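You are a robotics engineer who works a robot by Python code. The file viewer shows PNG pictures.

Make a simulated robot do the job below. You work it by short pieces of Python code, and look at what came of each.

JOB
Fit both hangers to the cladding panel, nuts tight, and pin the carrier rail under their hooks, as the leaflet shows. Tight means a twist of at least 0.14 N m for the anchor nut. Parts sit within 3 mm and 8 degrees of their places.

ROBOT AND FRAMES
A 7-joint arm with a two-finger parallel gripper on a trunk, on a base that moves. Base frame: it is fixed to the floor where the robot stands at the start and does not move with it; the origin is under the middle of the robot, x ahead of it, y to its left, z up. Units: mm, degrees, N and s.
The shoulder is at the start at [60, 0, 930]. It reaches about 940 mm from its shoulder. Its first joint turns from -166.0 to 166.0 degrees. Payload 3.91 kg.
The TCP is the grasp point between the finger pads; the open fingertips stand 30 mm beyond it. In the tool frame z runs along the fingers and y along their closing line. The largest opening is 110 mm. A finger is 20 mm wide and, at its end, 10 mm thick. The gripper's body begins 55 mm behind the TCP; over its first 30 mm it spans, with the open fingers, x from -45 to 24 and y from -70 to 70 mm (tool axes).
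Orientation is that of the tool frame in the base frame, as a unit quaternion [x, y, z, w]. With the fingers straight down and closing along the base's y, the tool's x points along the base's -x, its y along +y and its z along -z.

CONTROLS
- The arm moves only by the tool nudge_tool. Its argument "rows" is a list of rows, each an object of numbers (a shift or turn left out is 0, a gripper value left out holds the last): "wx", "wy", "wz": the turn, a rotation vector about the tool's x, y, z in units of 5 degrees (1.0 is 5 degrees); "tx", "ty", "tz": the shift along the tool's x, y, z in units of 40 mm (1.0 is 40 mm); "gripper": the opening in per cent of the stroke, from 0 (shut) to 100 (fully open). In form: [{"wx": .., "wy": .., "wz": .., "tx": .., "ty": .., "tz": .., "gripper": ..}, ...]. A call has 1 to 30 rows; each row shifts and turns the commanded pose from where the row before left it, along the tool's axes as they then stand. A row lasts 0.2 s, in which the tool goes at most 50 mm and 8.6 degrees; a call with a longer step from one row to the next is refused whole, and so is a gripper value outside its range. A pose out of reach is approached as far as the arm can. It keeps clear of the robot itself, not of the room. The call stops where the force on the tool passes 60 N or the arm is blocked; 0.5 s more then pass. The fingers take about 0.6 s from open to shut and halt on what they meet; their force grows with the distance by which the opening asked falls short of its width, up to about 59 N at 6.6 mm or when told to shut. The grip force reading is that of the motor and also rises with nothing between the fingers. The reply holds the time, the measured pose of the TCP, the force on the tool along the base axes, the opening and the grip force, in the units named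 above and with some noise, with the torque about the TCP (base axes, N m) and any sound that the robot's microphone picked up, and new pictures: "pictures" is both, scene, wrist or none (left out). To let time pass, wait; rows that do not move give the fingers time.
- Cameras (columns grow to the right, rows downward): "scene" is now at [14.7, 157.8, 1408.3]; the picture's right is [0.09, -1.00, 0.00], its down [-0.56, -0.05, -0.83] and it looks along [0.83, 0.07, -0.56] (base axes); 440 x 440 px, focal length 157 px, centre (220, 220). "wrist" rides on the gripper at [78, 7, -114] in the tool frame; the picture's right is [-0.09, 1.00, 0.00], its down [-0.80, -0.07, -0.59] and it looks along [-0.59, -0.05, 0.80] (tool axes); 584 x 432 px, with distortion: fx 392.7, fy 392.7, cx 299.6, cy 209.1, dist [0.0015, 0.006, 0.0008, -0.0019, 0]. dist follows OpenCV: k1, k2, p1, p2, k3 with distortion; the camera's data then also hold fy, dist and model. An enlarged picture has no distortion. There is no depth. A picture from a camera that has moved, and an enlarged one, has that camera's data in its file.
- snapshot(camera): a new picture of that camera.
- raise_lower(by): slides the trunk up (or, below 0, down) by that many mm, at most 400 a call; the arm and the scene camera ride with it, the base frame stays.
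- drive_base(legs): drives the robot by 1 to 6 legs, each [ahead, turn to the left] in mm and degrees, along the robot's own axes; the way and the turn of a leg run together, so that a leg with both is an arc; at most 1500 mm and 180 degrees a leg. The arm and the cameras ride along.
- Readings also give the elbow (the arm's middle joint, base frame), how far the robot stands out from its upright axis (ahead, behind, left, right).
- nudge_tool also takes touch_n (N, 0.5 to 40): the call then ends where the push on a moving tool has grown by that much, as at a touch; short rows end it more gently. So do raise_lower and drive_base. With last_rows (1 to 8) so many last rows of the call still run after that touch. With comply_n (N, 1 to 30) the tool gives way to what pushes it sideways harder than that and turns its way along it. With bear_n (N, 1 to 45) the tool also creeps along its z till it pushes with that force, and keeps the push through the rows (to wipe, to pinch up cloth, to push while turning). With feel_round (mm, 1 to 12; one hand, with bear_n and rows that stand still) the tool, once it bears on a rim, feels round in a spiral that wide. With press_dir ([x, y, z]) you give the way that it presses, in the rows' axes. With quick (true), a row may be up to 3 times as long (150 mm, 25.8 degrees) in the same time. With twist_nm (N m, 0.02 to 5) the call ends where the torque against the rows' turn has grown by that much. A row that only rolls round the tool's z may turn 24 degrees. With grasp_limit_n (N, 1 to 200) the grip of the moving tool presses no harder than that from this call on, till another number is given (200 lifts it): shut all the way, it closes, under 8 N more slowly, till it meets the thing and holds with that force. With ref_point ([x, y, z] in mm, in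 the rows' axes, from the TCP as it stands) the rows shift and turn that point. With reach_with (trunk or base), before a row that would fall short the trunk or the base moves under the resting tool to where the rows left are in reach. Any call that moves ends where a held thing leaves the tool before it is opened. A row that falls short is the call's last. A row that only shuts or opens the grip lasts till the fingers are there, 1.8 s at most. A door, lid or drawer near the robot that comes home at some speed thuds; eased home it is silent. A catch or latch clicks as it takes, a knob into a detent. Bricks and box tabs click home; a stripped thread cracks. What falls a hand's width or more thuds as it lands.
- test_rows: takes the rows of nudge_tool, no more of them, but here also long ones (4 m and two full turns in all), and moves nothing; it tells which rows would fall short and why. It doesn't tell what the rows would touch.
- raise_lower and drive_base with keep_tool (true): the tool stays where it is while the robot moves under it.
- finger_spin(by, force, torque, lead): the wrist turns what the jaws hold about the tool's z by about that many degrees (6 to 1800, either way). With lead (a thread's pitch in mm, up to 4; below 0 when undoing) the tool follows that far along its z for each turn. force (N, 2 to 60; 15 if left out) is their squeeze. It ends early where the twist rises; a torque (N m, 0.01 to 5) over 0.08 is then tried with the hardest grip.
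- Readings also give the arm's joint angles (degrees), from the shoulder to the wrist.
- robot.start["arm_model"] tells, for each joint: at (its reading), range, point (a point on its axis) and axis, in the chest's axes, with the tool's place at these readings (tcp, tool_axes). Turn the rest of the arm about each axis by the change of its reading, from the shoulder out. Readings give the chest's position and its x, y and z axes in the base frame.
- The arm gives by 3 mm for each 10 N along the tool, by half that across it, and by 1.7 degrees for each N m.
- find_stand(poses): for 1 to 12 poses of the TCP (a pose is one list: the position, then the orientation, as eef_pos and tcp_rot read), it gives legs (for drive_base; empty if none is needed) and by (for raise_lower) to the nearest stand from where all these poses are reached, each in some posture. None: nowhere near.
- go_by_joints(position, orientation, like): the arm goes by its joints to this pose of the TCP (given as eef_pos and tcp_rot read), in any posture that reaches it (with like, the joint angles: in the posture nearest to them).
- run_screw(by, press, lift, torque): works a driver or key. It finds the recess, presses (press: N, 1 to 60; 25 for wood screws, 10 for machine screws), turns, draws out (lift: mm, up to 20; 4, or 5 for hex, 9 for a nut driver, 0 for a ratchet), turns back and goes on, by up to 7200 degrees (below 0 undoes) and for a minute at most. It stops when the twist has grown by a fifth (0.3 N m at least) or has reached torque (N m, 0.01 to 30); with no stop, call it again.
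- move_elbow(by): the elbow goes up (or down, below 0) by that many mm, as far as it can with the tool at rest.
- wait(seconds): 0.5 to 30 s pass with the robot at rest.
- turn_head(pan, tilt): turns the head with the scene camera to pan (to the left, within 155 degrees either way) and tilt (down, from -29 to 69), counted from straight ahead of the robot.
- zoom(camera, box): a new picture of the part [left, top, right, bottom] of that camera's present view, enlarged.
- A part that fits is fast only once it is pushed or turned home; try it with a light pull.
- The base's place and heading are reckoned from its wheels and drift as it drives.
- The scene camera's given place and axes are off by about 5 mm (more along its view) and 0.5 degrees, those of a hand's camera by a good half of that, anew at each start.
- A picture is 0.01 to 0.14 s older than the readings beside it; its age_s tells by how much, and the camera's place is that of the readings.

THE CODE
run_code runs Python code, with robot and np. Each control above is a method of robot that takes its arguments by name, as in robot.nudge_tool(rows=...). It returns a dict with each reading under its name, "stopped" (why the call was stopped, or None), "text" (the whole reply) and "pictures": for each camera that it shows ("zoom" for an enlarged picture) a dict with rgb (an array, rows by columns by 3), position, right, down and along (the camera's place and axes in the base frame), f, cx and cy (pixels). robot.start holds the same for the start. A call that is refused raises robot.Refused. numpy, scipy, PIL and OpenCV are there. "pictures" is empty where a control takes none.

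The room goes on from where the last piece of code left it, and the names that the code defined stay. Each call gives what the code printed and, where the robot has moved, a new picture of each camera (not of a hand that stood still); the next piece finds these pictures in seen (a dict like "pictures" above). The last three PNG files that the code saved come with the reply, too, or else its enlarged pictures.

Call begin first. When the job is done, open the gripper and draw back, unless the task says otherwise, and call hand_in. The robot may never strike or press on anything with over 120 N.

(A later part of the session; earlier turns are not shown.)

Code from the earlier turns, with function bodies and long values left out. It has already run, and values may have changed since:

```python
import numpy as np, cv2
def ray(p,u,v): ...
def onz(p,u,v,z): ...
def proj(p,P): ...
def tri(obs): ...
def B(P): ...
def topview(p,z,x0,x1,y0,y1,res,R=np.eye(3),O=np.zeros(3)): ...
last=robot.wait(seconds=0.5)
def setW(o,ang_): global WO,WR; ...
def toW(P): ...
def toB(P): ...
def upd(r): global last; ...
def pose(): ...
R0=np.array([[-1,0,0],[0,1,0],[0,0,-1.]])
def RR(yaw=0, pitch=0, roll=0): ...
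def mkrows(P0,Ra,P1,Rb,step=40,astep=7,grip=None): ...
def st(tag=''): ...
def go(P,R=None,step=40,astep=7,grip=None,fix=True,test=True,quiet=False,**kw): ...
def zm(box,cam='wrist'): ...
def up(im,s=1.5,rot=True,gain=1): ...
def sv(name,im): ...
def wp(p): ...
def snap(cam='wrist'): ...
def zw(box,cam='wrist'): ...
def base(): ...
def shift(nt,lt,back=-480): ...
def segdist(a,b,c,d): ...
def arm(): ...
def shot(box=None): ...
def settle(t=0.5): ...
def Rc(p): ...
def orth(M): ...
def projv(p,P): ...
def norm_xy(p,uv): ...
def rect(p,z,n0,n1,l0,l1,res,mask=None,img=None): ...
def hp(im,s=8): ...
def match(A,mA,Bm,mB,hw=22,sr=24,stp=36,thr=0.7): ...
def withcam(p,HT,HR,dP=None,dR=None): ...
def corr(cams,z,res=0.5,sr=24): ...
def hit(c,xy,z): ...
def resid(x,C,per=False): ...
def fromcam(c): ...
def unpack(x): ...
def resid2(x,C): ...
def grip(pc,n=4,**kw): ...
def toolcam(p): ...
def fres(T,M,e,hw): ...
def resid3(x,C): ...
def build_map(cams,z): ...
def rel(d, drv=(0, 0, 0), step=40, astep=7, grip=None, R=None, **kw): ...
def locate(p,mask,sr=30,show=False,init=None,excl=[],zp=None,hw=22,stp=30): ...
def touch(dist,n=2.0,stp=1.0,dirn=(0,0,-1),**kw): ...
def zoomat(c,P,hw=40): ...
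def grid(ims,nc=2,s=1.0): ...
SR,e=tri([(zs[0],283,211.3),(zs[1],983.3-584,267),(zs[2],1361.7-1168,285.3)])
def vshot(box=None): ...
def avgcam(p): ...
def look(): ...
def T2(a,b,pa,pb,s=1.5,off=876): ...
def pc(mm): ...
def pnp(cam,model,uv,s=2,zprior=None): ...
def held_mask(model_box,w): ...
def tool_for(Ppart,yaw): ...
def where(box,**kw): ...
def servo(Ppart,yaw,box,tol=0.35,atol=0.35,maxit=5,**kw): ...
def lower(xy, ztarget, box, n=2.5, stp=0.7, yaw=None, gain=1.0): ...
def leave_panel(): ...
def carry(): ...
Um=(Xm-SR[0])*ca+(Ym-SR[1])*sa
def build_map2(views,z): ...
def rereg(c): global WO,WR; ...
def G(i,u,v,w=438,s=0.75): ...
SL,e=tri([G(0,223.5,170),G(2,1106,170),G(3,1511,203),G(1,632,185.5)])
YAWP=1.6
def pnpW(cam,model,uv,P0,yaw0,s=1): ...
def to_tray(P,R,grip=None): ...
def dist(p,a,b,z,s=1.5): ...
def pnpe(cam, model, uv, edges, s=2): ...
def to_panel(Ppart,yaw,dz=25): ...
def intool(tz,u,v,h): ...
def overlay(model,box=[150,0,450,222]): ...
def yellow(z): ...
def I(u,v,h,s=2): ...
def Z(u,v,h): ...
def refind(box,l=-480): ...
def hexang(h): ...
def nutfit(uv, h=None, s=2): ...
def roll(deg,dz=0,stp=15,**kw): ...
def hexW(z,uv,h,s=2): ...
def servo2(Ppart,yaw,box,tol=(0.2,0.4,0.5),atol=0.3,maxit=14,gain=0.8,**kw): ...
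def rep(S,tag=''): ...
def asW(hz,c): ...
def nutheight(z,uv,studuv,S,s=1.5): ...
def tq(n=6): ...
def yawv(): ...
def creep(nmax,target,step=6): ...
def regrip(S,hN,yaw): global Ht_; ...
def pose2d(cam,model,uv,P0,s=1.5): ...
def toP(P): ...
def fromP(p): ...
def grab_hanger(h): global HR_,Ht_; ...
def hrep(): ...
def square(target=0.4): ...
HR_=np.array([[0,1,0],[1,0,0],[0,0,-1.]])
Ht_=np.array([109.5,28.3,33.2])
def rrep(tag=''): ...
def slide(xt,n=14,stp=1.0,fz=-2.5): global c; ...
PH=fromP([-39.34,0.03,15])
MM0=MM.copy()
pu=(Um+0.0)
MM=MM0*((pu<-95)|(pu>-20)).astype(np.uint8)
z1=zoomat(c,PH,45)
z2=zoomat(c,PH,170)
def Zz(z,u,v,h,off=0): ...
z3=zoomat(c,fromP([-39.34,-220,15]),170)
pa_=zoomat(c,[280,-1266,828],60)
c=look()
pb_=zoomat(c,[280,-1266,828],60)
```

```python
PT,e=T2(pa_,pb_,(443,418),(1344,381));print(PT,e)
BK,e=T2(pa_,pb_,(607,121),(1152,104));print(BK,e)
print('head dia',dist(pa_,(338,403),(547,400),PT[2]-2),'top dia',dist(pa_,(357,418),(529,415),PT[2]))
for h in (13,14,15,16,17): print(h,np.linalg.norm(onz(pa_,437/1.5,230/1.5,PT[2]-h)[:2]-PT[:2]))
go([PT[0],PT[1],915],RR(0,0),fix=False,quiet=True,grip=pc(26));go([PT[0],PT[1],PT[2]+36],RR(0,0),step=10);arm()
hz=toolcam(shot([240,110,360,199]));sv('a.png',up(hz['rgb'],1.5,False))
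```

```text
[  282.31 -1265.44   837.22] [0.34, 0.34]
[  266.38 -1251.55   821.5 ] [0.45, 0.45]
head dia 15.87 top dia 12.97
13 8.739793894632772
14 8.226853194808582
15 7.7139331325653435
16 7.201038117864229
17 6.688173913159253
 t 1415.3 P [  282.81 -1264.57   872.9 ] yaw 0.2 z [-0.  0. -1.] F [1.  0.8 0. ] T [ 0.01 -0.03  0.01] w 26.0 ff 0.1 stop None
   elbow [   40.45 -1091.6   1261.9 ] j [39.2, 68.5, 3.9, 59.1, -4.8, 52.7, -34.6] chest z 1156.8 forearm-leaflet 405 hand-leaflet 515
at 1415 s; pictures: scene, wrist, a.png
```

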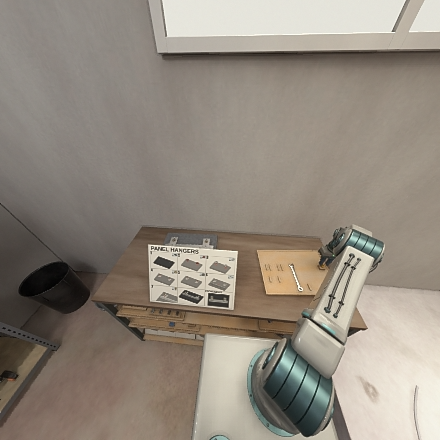

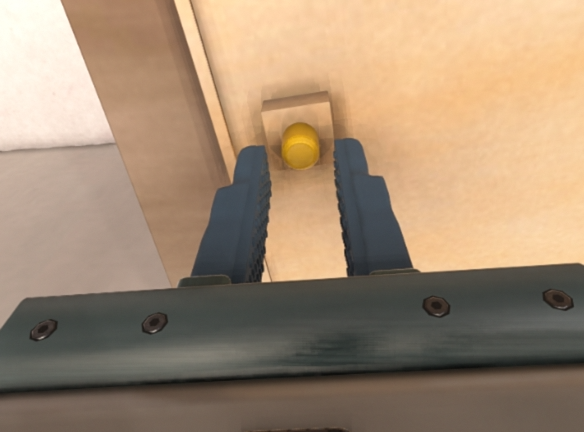

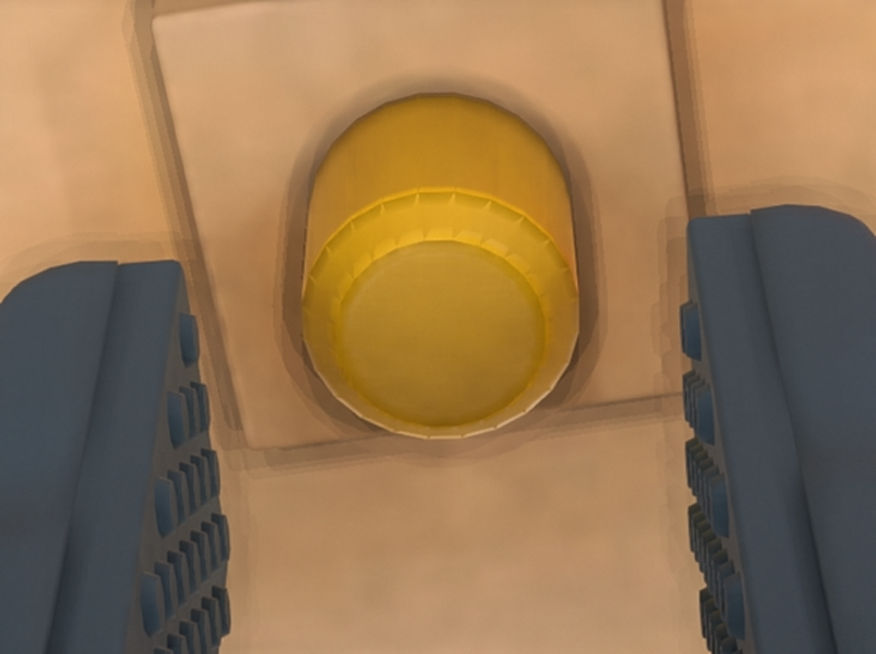

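```python
t=I(441,333,35.7,1.5);print(t)
R=pose()[1];print(rel(R@np.array([t[0],t[1],t[2]-19.5]),step=1.5,touch_n=2.5));settle();st();zg=avgcam(shot())['P'][2]-PT[2]
grip(0,6,grasp_limit_n=30);st();print(zg)
print(rel((0,0,25),step=1.5,touch_n=6));settle();st()
hz=toolcam(shot([240,110,360,199]));sv('a.png',up(hz['rgb'],2,False))
```

```text
[ 0.89 -0.31 35.7 ]
True
 t 1418.5 P [  282.38 -1265.12   854.9 ] yaw 0.2 z [-0.  0. -1.] F [0.5 0.  0.3] T [-0.01 -0.01  0.03] w 26.0 ff 0.1 stop None
 t 1420.2 P [  281.69 -1264.7    855.7 ] yaw 0.1 z [-0.01 -0.01 -1.  ] F [-0.4 -0.1  0.5] T [ 0.01 -0.01 -0.01] w 14.5 ff 30.4 stop None
18.364549178281095
True
 t 1424.6 P [  281.33 -1264.67   881.9 ] yaw 0.1 z [-0.01 -0.01 -1.  ] F [ 0.1 -0.1  0.1] T [-0.02  0.    0.  ] w 14.5 ff 30.4 stop None
at 1425 s; pictures: scene, wrist, a.png
```

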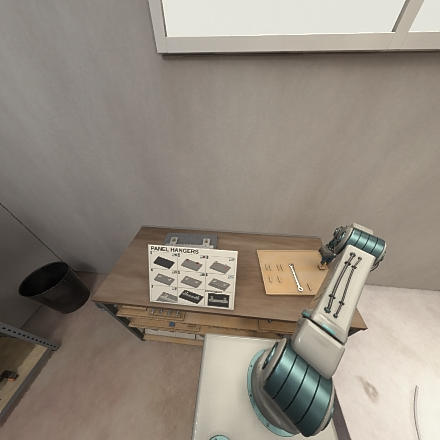

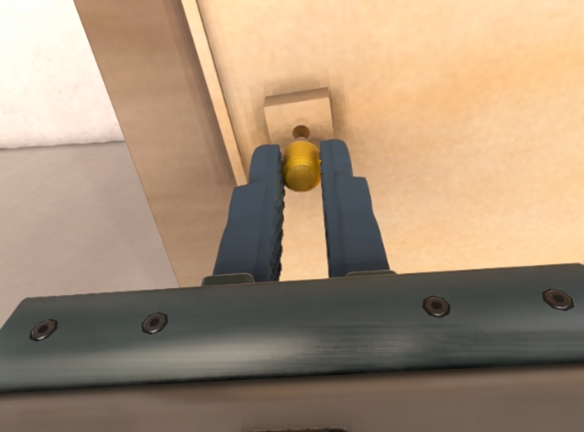

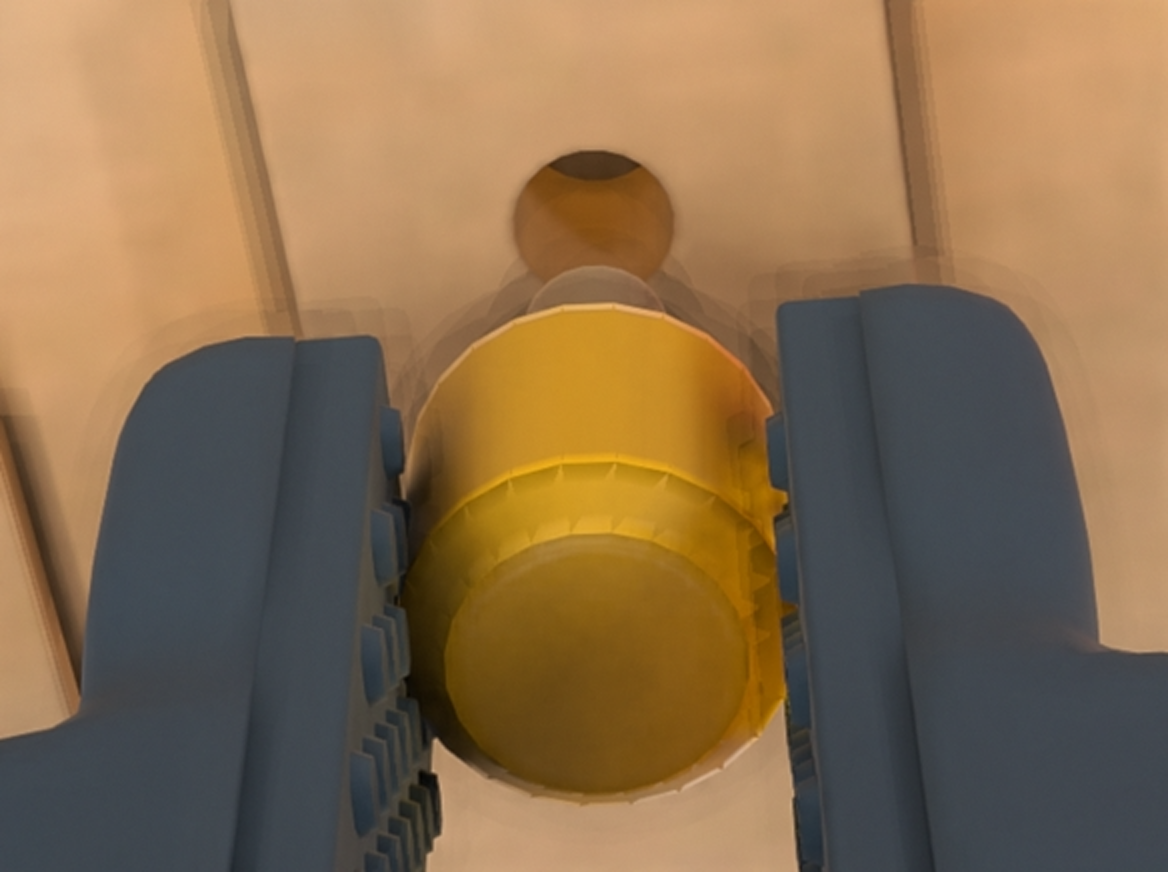

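```python
for zt in (17.5,18.4,19.3):
    tc_=(I(590,534,zt)+I(603,794,zt))/2;print(zt,'top',tc_,np.linalg.norm(I(590,534,zt)-I(603,794,zt)).round(2),np.linalg.norm(I(445,668,zt)-I(748,660,zt)).round(2),'head bottom edge',I(590,303,zt+14.5),'shaft edge',I(595,266,zt+14.5+11.5))
print('block hole dia',np.linalg.norm(I(514,222,881.9-821.5)-I(675,218,881.9-821.5)))
HR_=R0.copy();tc_=(I(590,534,18.4)+I(603,794,18.4))/2;Ht_=np.array([tc_[0],0,18.4]);PBOX=((-9,9),(-9,9),(-28,1))
rel((0,0,40),step=15);carry();shift(-300,-480)
refind(PBOX,-450)
PH=fromP([-40.0,0.05,15])
Pt,Rt=tool_for(PH+[0,0,27+25],YAWP);go(Pt+[0,0,30],Rt,fix=False,quiet=True);go(Pt,Rt,fix=False,step=15);arm()
c=where(PBOX);print(c['n'],c['rms'],toP(c['Ppart']))
```

```text
17.5 top [ 1.02 -0.04 17.5 ] 11.91 11.8 head bottom edge [ 9.37  0.48 32.  ] shaft edge [ 5.38  0.41 43.5 ]
18.4 top [ 0.46 -0.08 18.4 ] 12.0 11.89 head bottom edge [ 8.92  0.44 32.9 ] shaft edge [ 4.94  0.38 44.4 ]
19.3 top [-0.11 -0.13 19.3 ] 12.08 11.97 head bottom edge [ 8.47  0.41 33.8 ] shaft edge [ 4.5   0.34 45.3 ]
block hole dia 7.764607087557414
base [-297.7 -486.3   -0.6] None [453.0, 254.0, 258.0, 258.0]
32 0.0307725420109648
rereg shift [-1.83  0.68  1.8 ] yaw 0.19 base [-299.3 -487.6   -0.4]
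 t 1449.1 P [ 356.04 -340.38  918.6 ] yaw 1.8 z [ 0.  0. -1.] F [ 0.3  0.2 -0.8] T [-0.    0.01 -0.04] w 14.6 ff 30.7 stop None
   elbow [  94.76 -444.58 1331.5 ] j [-5.6, 57.2, 13.9, 77.3, -16.0, 47.3, 22.1] chest z 1158.1 forearm-leaflet 178 hand-leaflet 196
57 0.016975943829407925 [-38.63   1.49  70.32]
at 1450 s; pictures: scene, wrist
```

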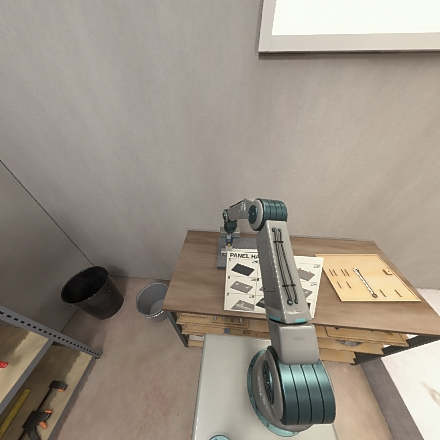

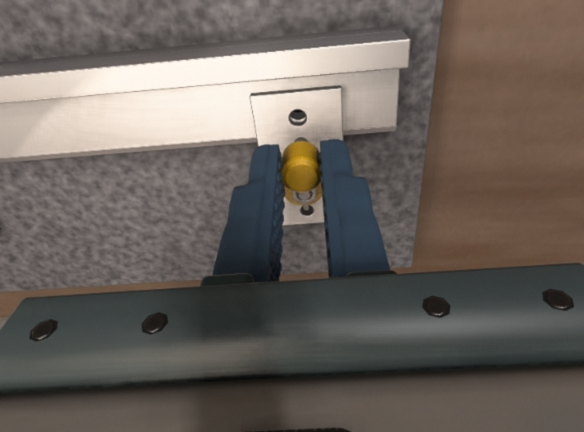

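```python
Ht_=np.array([1.0,0,18.4])
c=servo2(PH+[0,0,27+3],YAWP,PBOX,tol=(0.35,0.35,0.8),maxit=8,touch_n=3)
a1=overlay([(0,0,0)],[240,100,360,189])
for zt,n in ((869,3),(864,5),(858.5,5)):
    ok,c=lower(PH[:2],zt,PBOX,n=n,stp=0.5,gain=0.7)
    if not ok: break
sv('a.png',grid([a1,overlay([(0,0,0)],[240,100,360,189])],2,1.3))
```

```text
servo it 5 part [ 355.54 -340.79  875.26] err [ 0.29  0.33 -0.56] rot [ 0.02 -0.12 -0.25] n 29 F [ 0.2   0.26 -0.08]
lower False part [ 356.14 -339.94  869.39] exy [0.3  0.52] rot [0.07 0.18 1.89] F [-0.4 -0.3  0.6]
at 1461 s; pictures: scene, wrist, a.png
```

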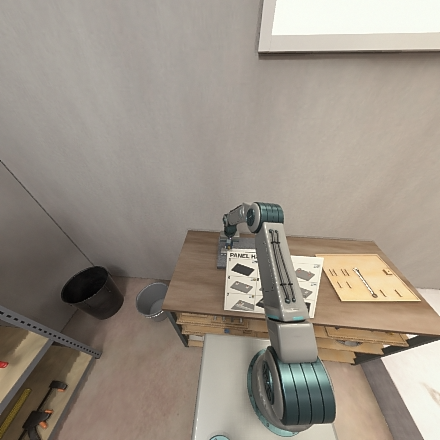

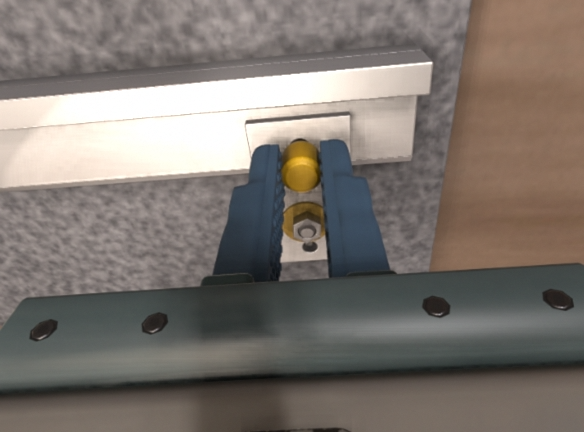

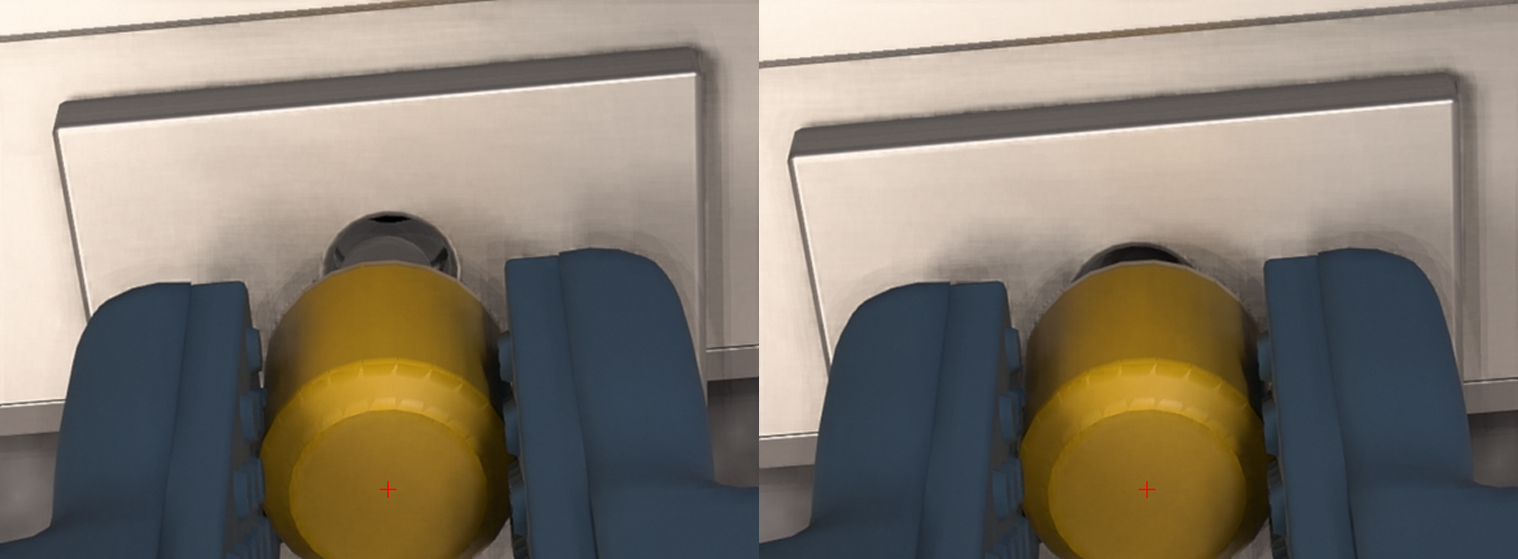

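```python
rel((0,0,0.8),R=c['Rv'])
tgt=fromP([-40.7,0.0,15])
c=servo2([tgt[0],tgt[1],870.3],YAWP,PBOX,tol=(0.35,0.35,0.8),maxit=5,touch_n=4)
for zt,n in ((865,4),(858.5,5)):
    ok,c=lower(tgt[:2],zt,PBOX,n=n,stp=0.5,gain=0.7)
    if not ok: break
sv('a.png',overlay([(0,0,0)],[240,100,360,189]))
```

```text
servo it 5 part [ 354.93 -340.97  870.54] err [ 0.21  0.44 -0.24] rot [-0.05 -0.13 -0.3 ] n 28 F [-0.11  0.37 -0.19]
lower True part [ 355.91 -340.44  863.62] exy [0.77 0.1 ] rot [-0.03  0.27  1.86] F [-0.9 -0.1 -0.5]
lower False part [ 354.99 -340.07  861.1 ] exy [-0.15  0.46] rot [-0.01  0.22  1.86] F [-0.1 -0.2  0.3]
at 1475 s; pictures: scene, wrist, a.png
```

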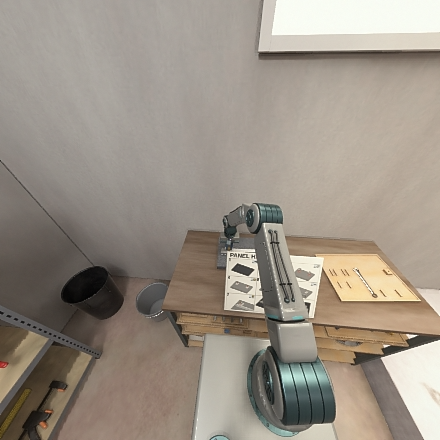

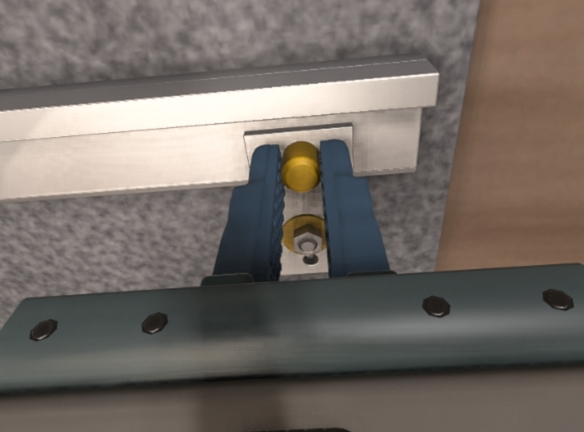

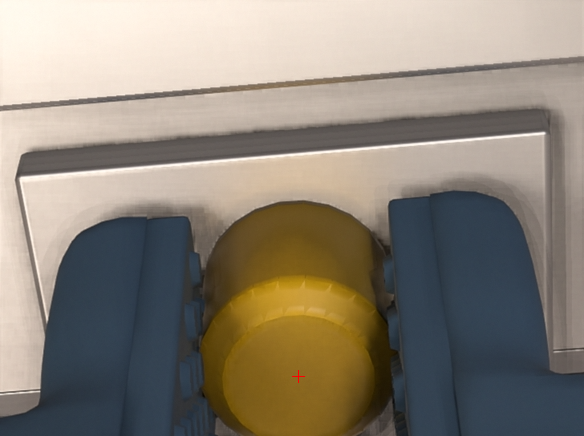

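```python
rel((0,0,-3.5),step=0.5,R=c['Rv']);print(last['text'][last['text'].find('head pan'):]);c=where(PBOX);print(c['Ppart']);st()
rel((0,0,2.5),step=0.5,R=c['Rv']);c=where(PBOX);print(c['Ppart']);st()
grip(pc(26),5);rel((0,0,40),step=10)
go([375,-400,915],RR(45,0),fix=False,quiet=True,grip=100);go([372,-425,900],RR(90,22),fix=False);arm()
c=where(None);print(c['n']);zs1=zoomat(c,fromP([-22,-10,15]),110);sv('a.png',up(zs1['rgb'],2,False))
```

```text
head pan, tilt: [5.0, 40.0]
[ 355.08 -340.04  861.  ]
 t 1476.5 P [ 353.87 -340.7   878.7 ] yaw 1.8 z [ 0. -0. -1.] F [-0.8 -0.6  7. ] T [0.03 0.07 0.01] w 14.6 ff 30.6 stop None
[ 355.08 -340.04  861.08]
 t 1478.1 P [ 353.93 -340.62  878.7 ] yaw 1.8 z [ 0. -0. -1.] F [-0.3 -0.2  2.5] T [-0.01  0.01  0.03] w 14.6 ff 30.6 stop None
 t 1484.5 P [ 374.64 -426.86  902.  ] yaw 90.2 z [-0.    0.38 -0.93] F [0.4 0.2 0. ] T [ 0.02 -0.   -0.01] w 109.4 ff 0.2 stop None
   elbow [  96.75 -626.97 1266.4 ] j [26.6, 69.6, 45.9, 76.2, -27.7, 48.4, -76.4] chest z 1157.3 forearm-leaflet 148 hand-leaflet 215
44
at 1485 s; pictures: scene, wrist, a.png
```

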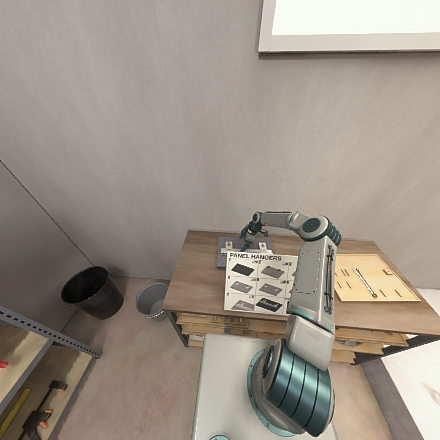

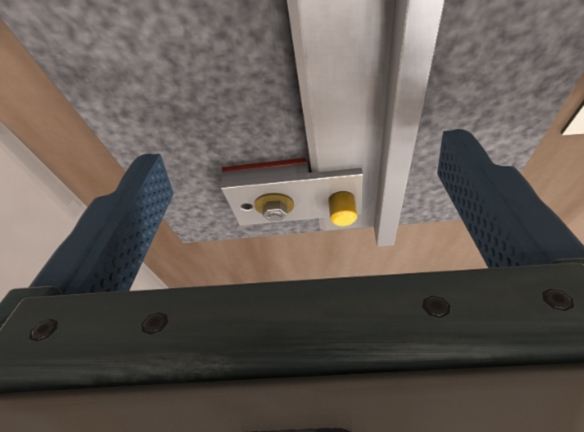

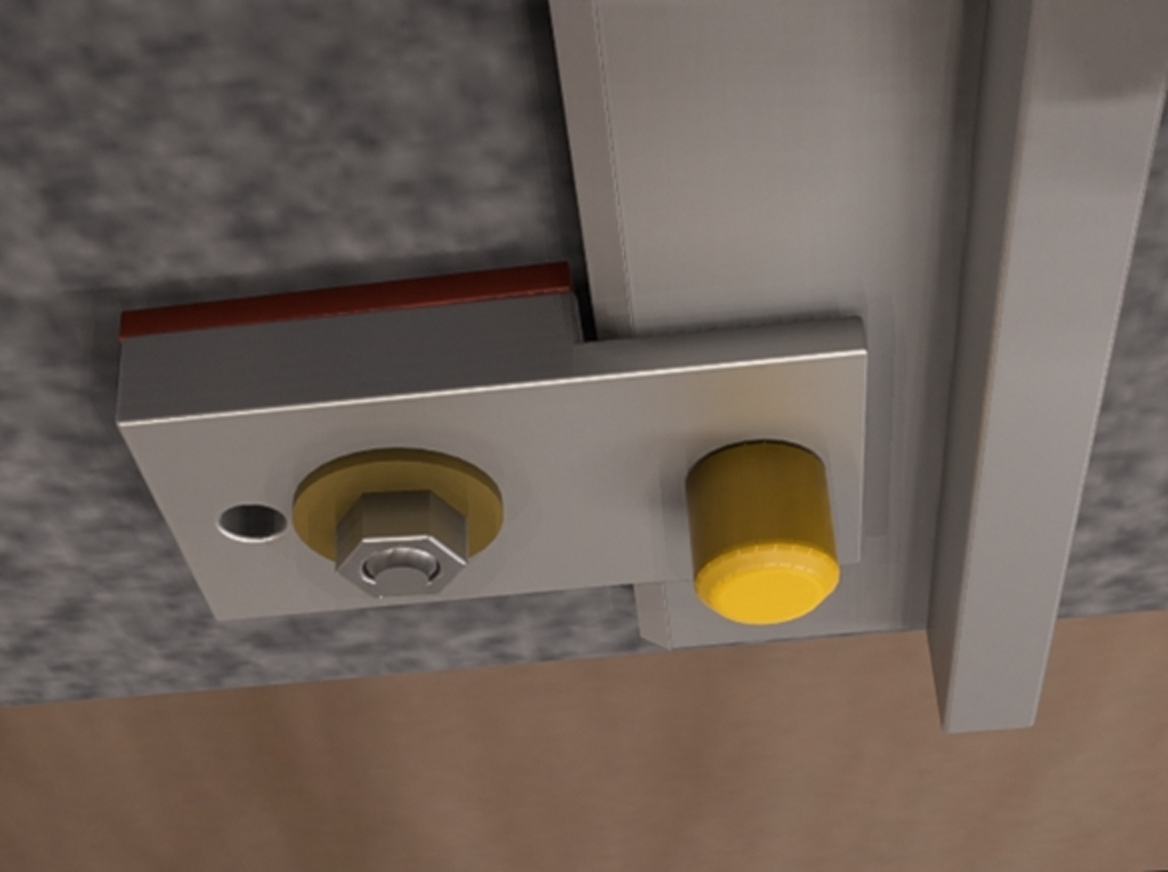

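```python
print('pin top',toP(onz(zs1,767/2,594/2,860.7)),'head foot',toP(onz(zs1,760/2,441/2,844.7)),'nut top',toP(onz(zs1,401/2,567/2,853.6)),'washer',toP(onz(zs1,398/2,456/2,846.9)))
go([372,-450,920],RR(45,5),fix=False,quiet=True);go([372,-470,920],RR(-20,5),fix=False,quiet=True);go([375,-480,905],RR(-85,18),fix=False);arm()
c=where(None);zs2=zoomat(c,fromP([-22,-212,15]),110)
go([365,-470,960],RR(-20,0),fix=False,quiet=True);go([370,-450,1090],RR(1.6,-12),fix=False);arm()
c=where(None);zt_=zoomat(c,fromP([-35,-110,10]),230)
sv('a.png',grid([zs2['rgb'][::-1,::-1],zt_['rgb'][::-1,::-1]],2,1.5))
go([330,-480,1190],RR(0,0),fix=False,quiet=True);go([110,-680,1210],RR(0,0),fix=False,quiet=True)
upd(robot.drive_base(legs=[[-200,0]]));st()
upd(robot.turn_head(pan=-8,tilt=45));zz=robot.zoom(camera='scene',box=[130,150,350,310])['pictures']['zoom'];sv('b.png',up(zz['rgb'],2,False))
```

```text
pin top [-40.54   0.14  31.  ] head foot [-41.38  -5.94  15.  ] nut top [-0.29 -0.51 23.9 ] washer [ -1.97 -12.75  17.2 ]
 t 1491.7 P [ 374.37 -481.98  905.  ] yaw -84.6 z [ 0.03 -0.31 -0.95] F [ 0.4  0.2 -0.2] T [-0.01  0.01 -0.02] w 109.4 ff 0.0 stop None
   elbow [  88.19 -383.76 1312.9 ] j [-20.1, 60.7, -22.7, 77.5, 2.3, 44.7, 91.2] chest z 1157.0 forearm-leaflet 164 hand-leaflet 209
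 t 1495.9 P [ 371.14 -449.25 1090.7 ] yaw 1.7 z [-0.21 -0.01 -0.98] F [-0.7 -0.5 -0.2] T [0.01 0.03 0.02] w 109.4 ff 0.1 stop None
   elbow [  76.33 -493.93 1371.  ] j [2.2, 50.5, 12.1, 59.8, -8.4, 82.5, 6.5] chest z 1157.3 forearm-leaflet 291 hand-leaflet 215
 t 1501.5 P [ -88.43 -676.31 1210.9 ] yaw -0.2 z [-0.  0. -1.] F [ 0.  -0.6 -1.3] T [0.   0.   0.04] w 109.4 ff 0.0 stop None
at 1503 s; pictures: scene, wrist, a.png, b.png
```

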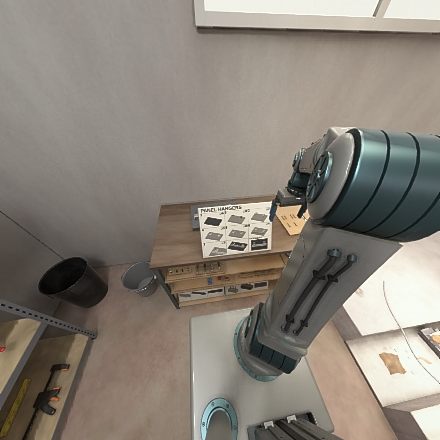

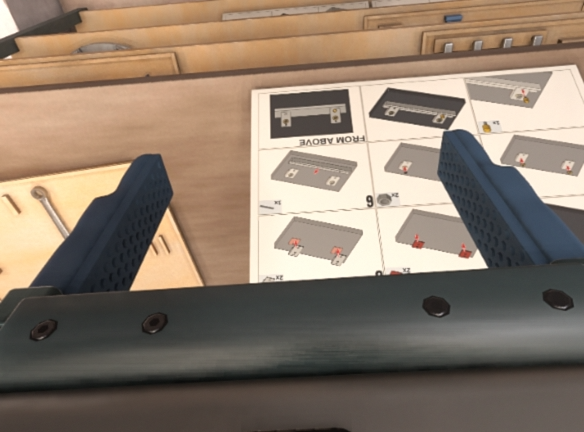

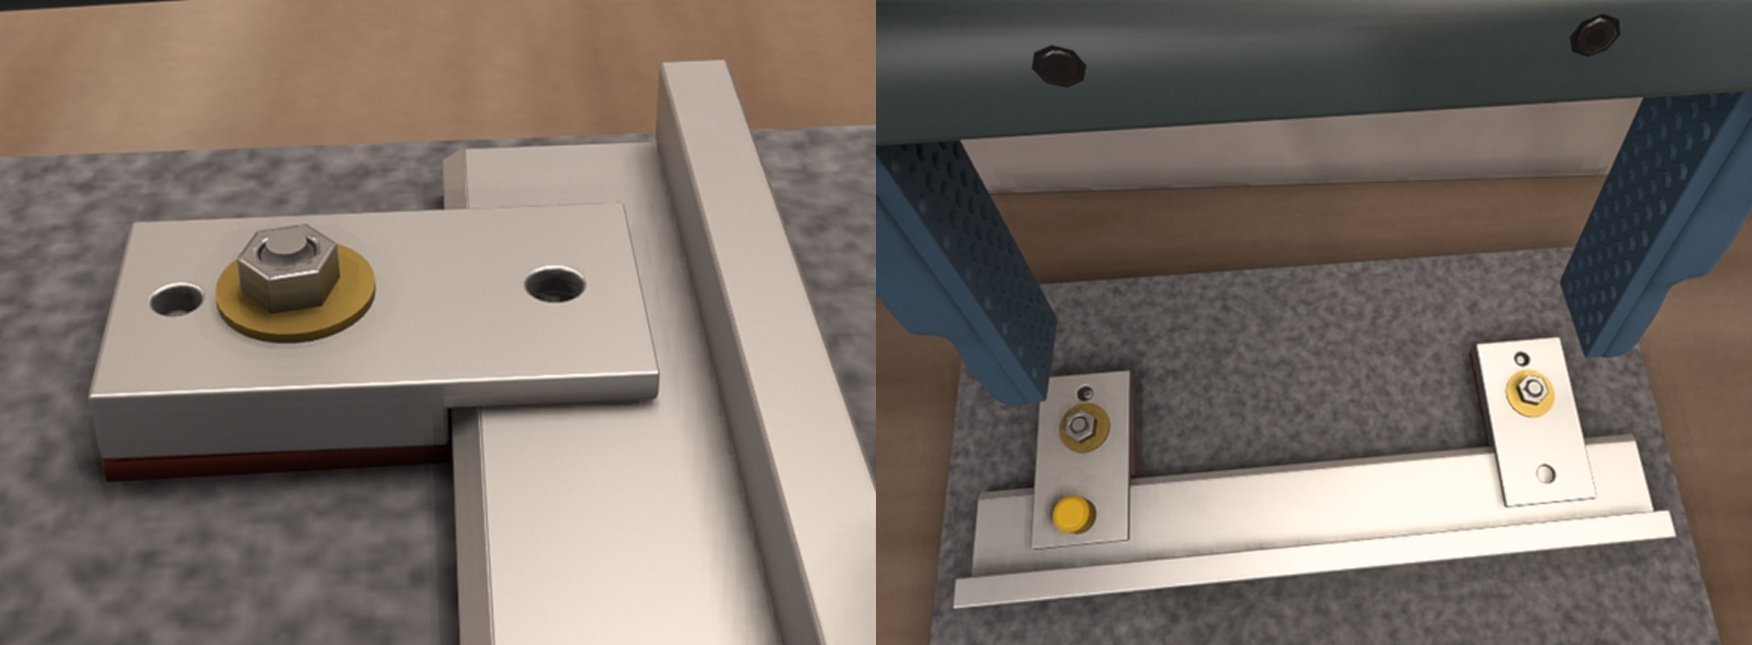

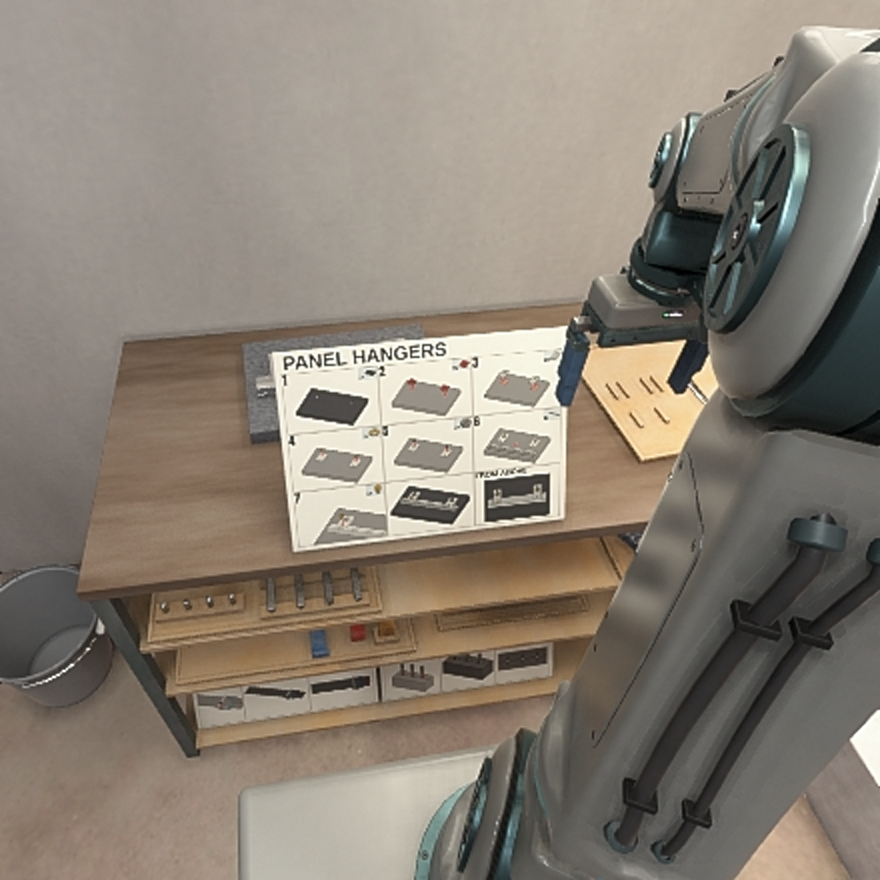

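Request:
hand_in()

```text
Handed in.
```

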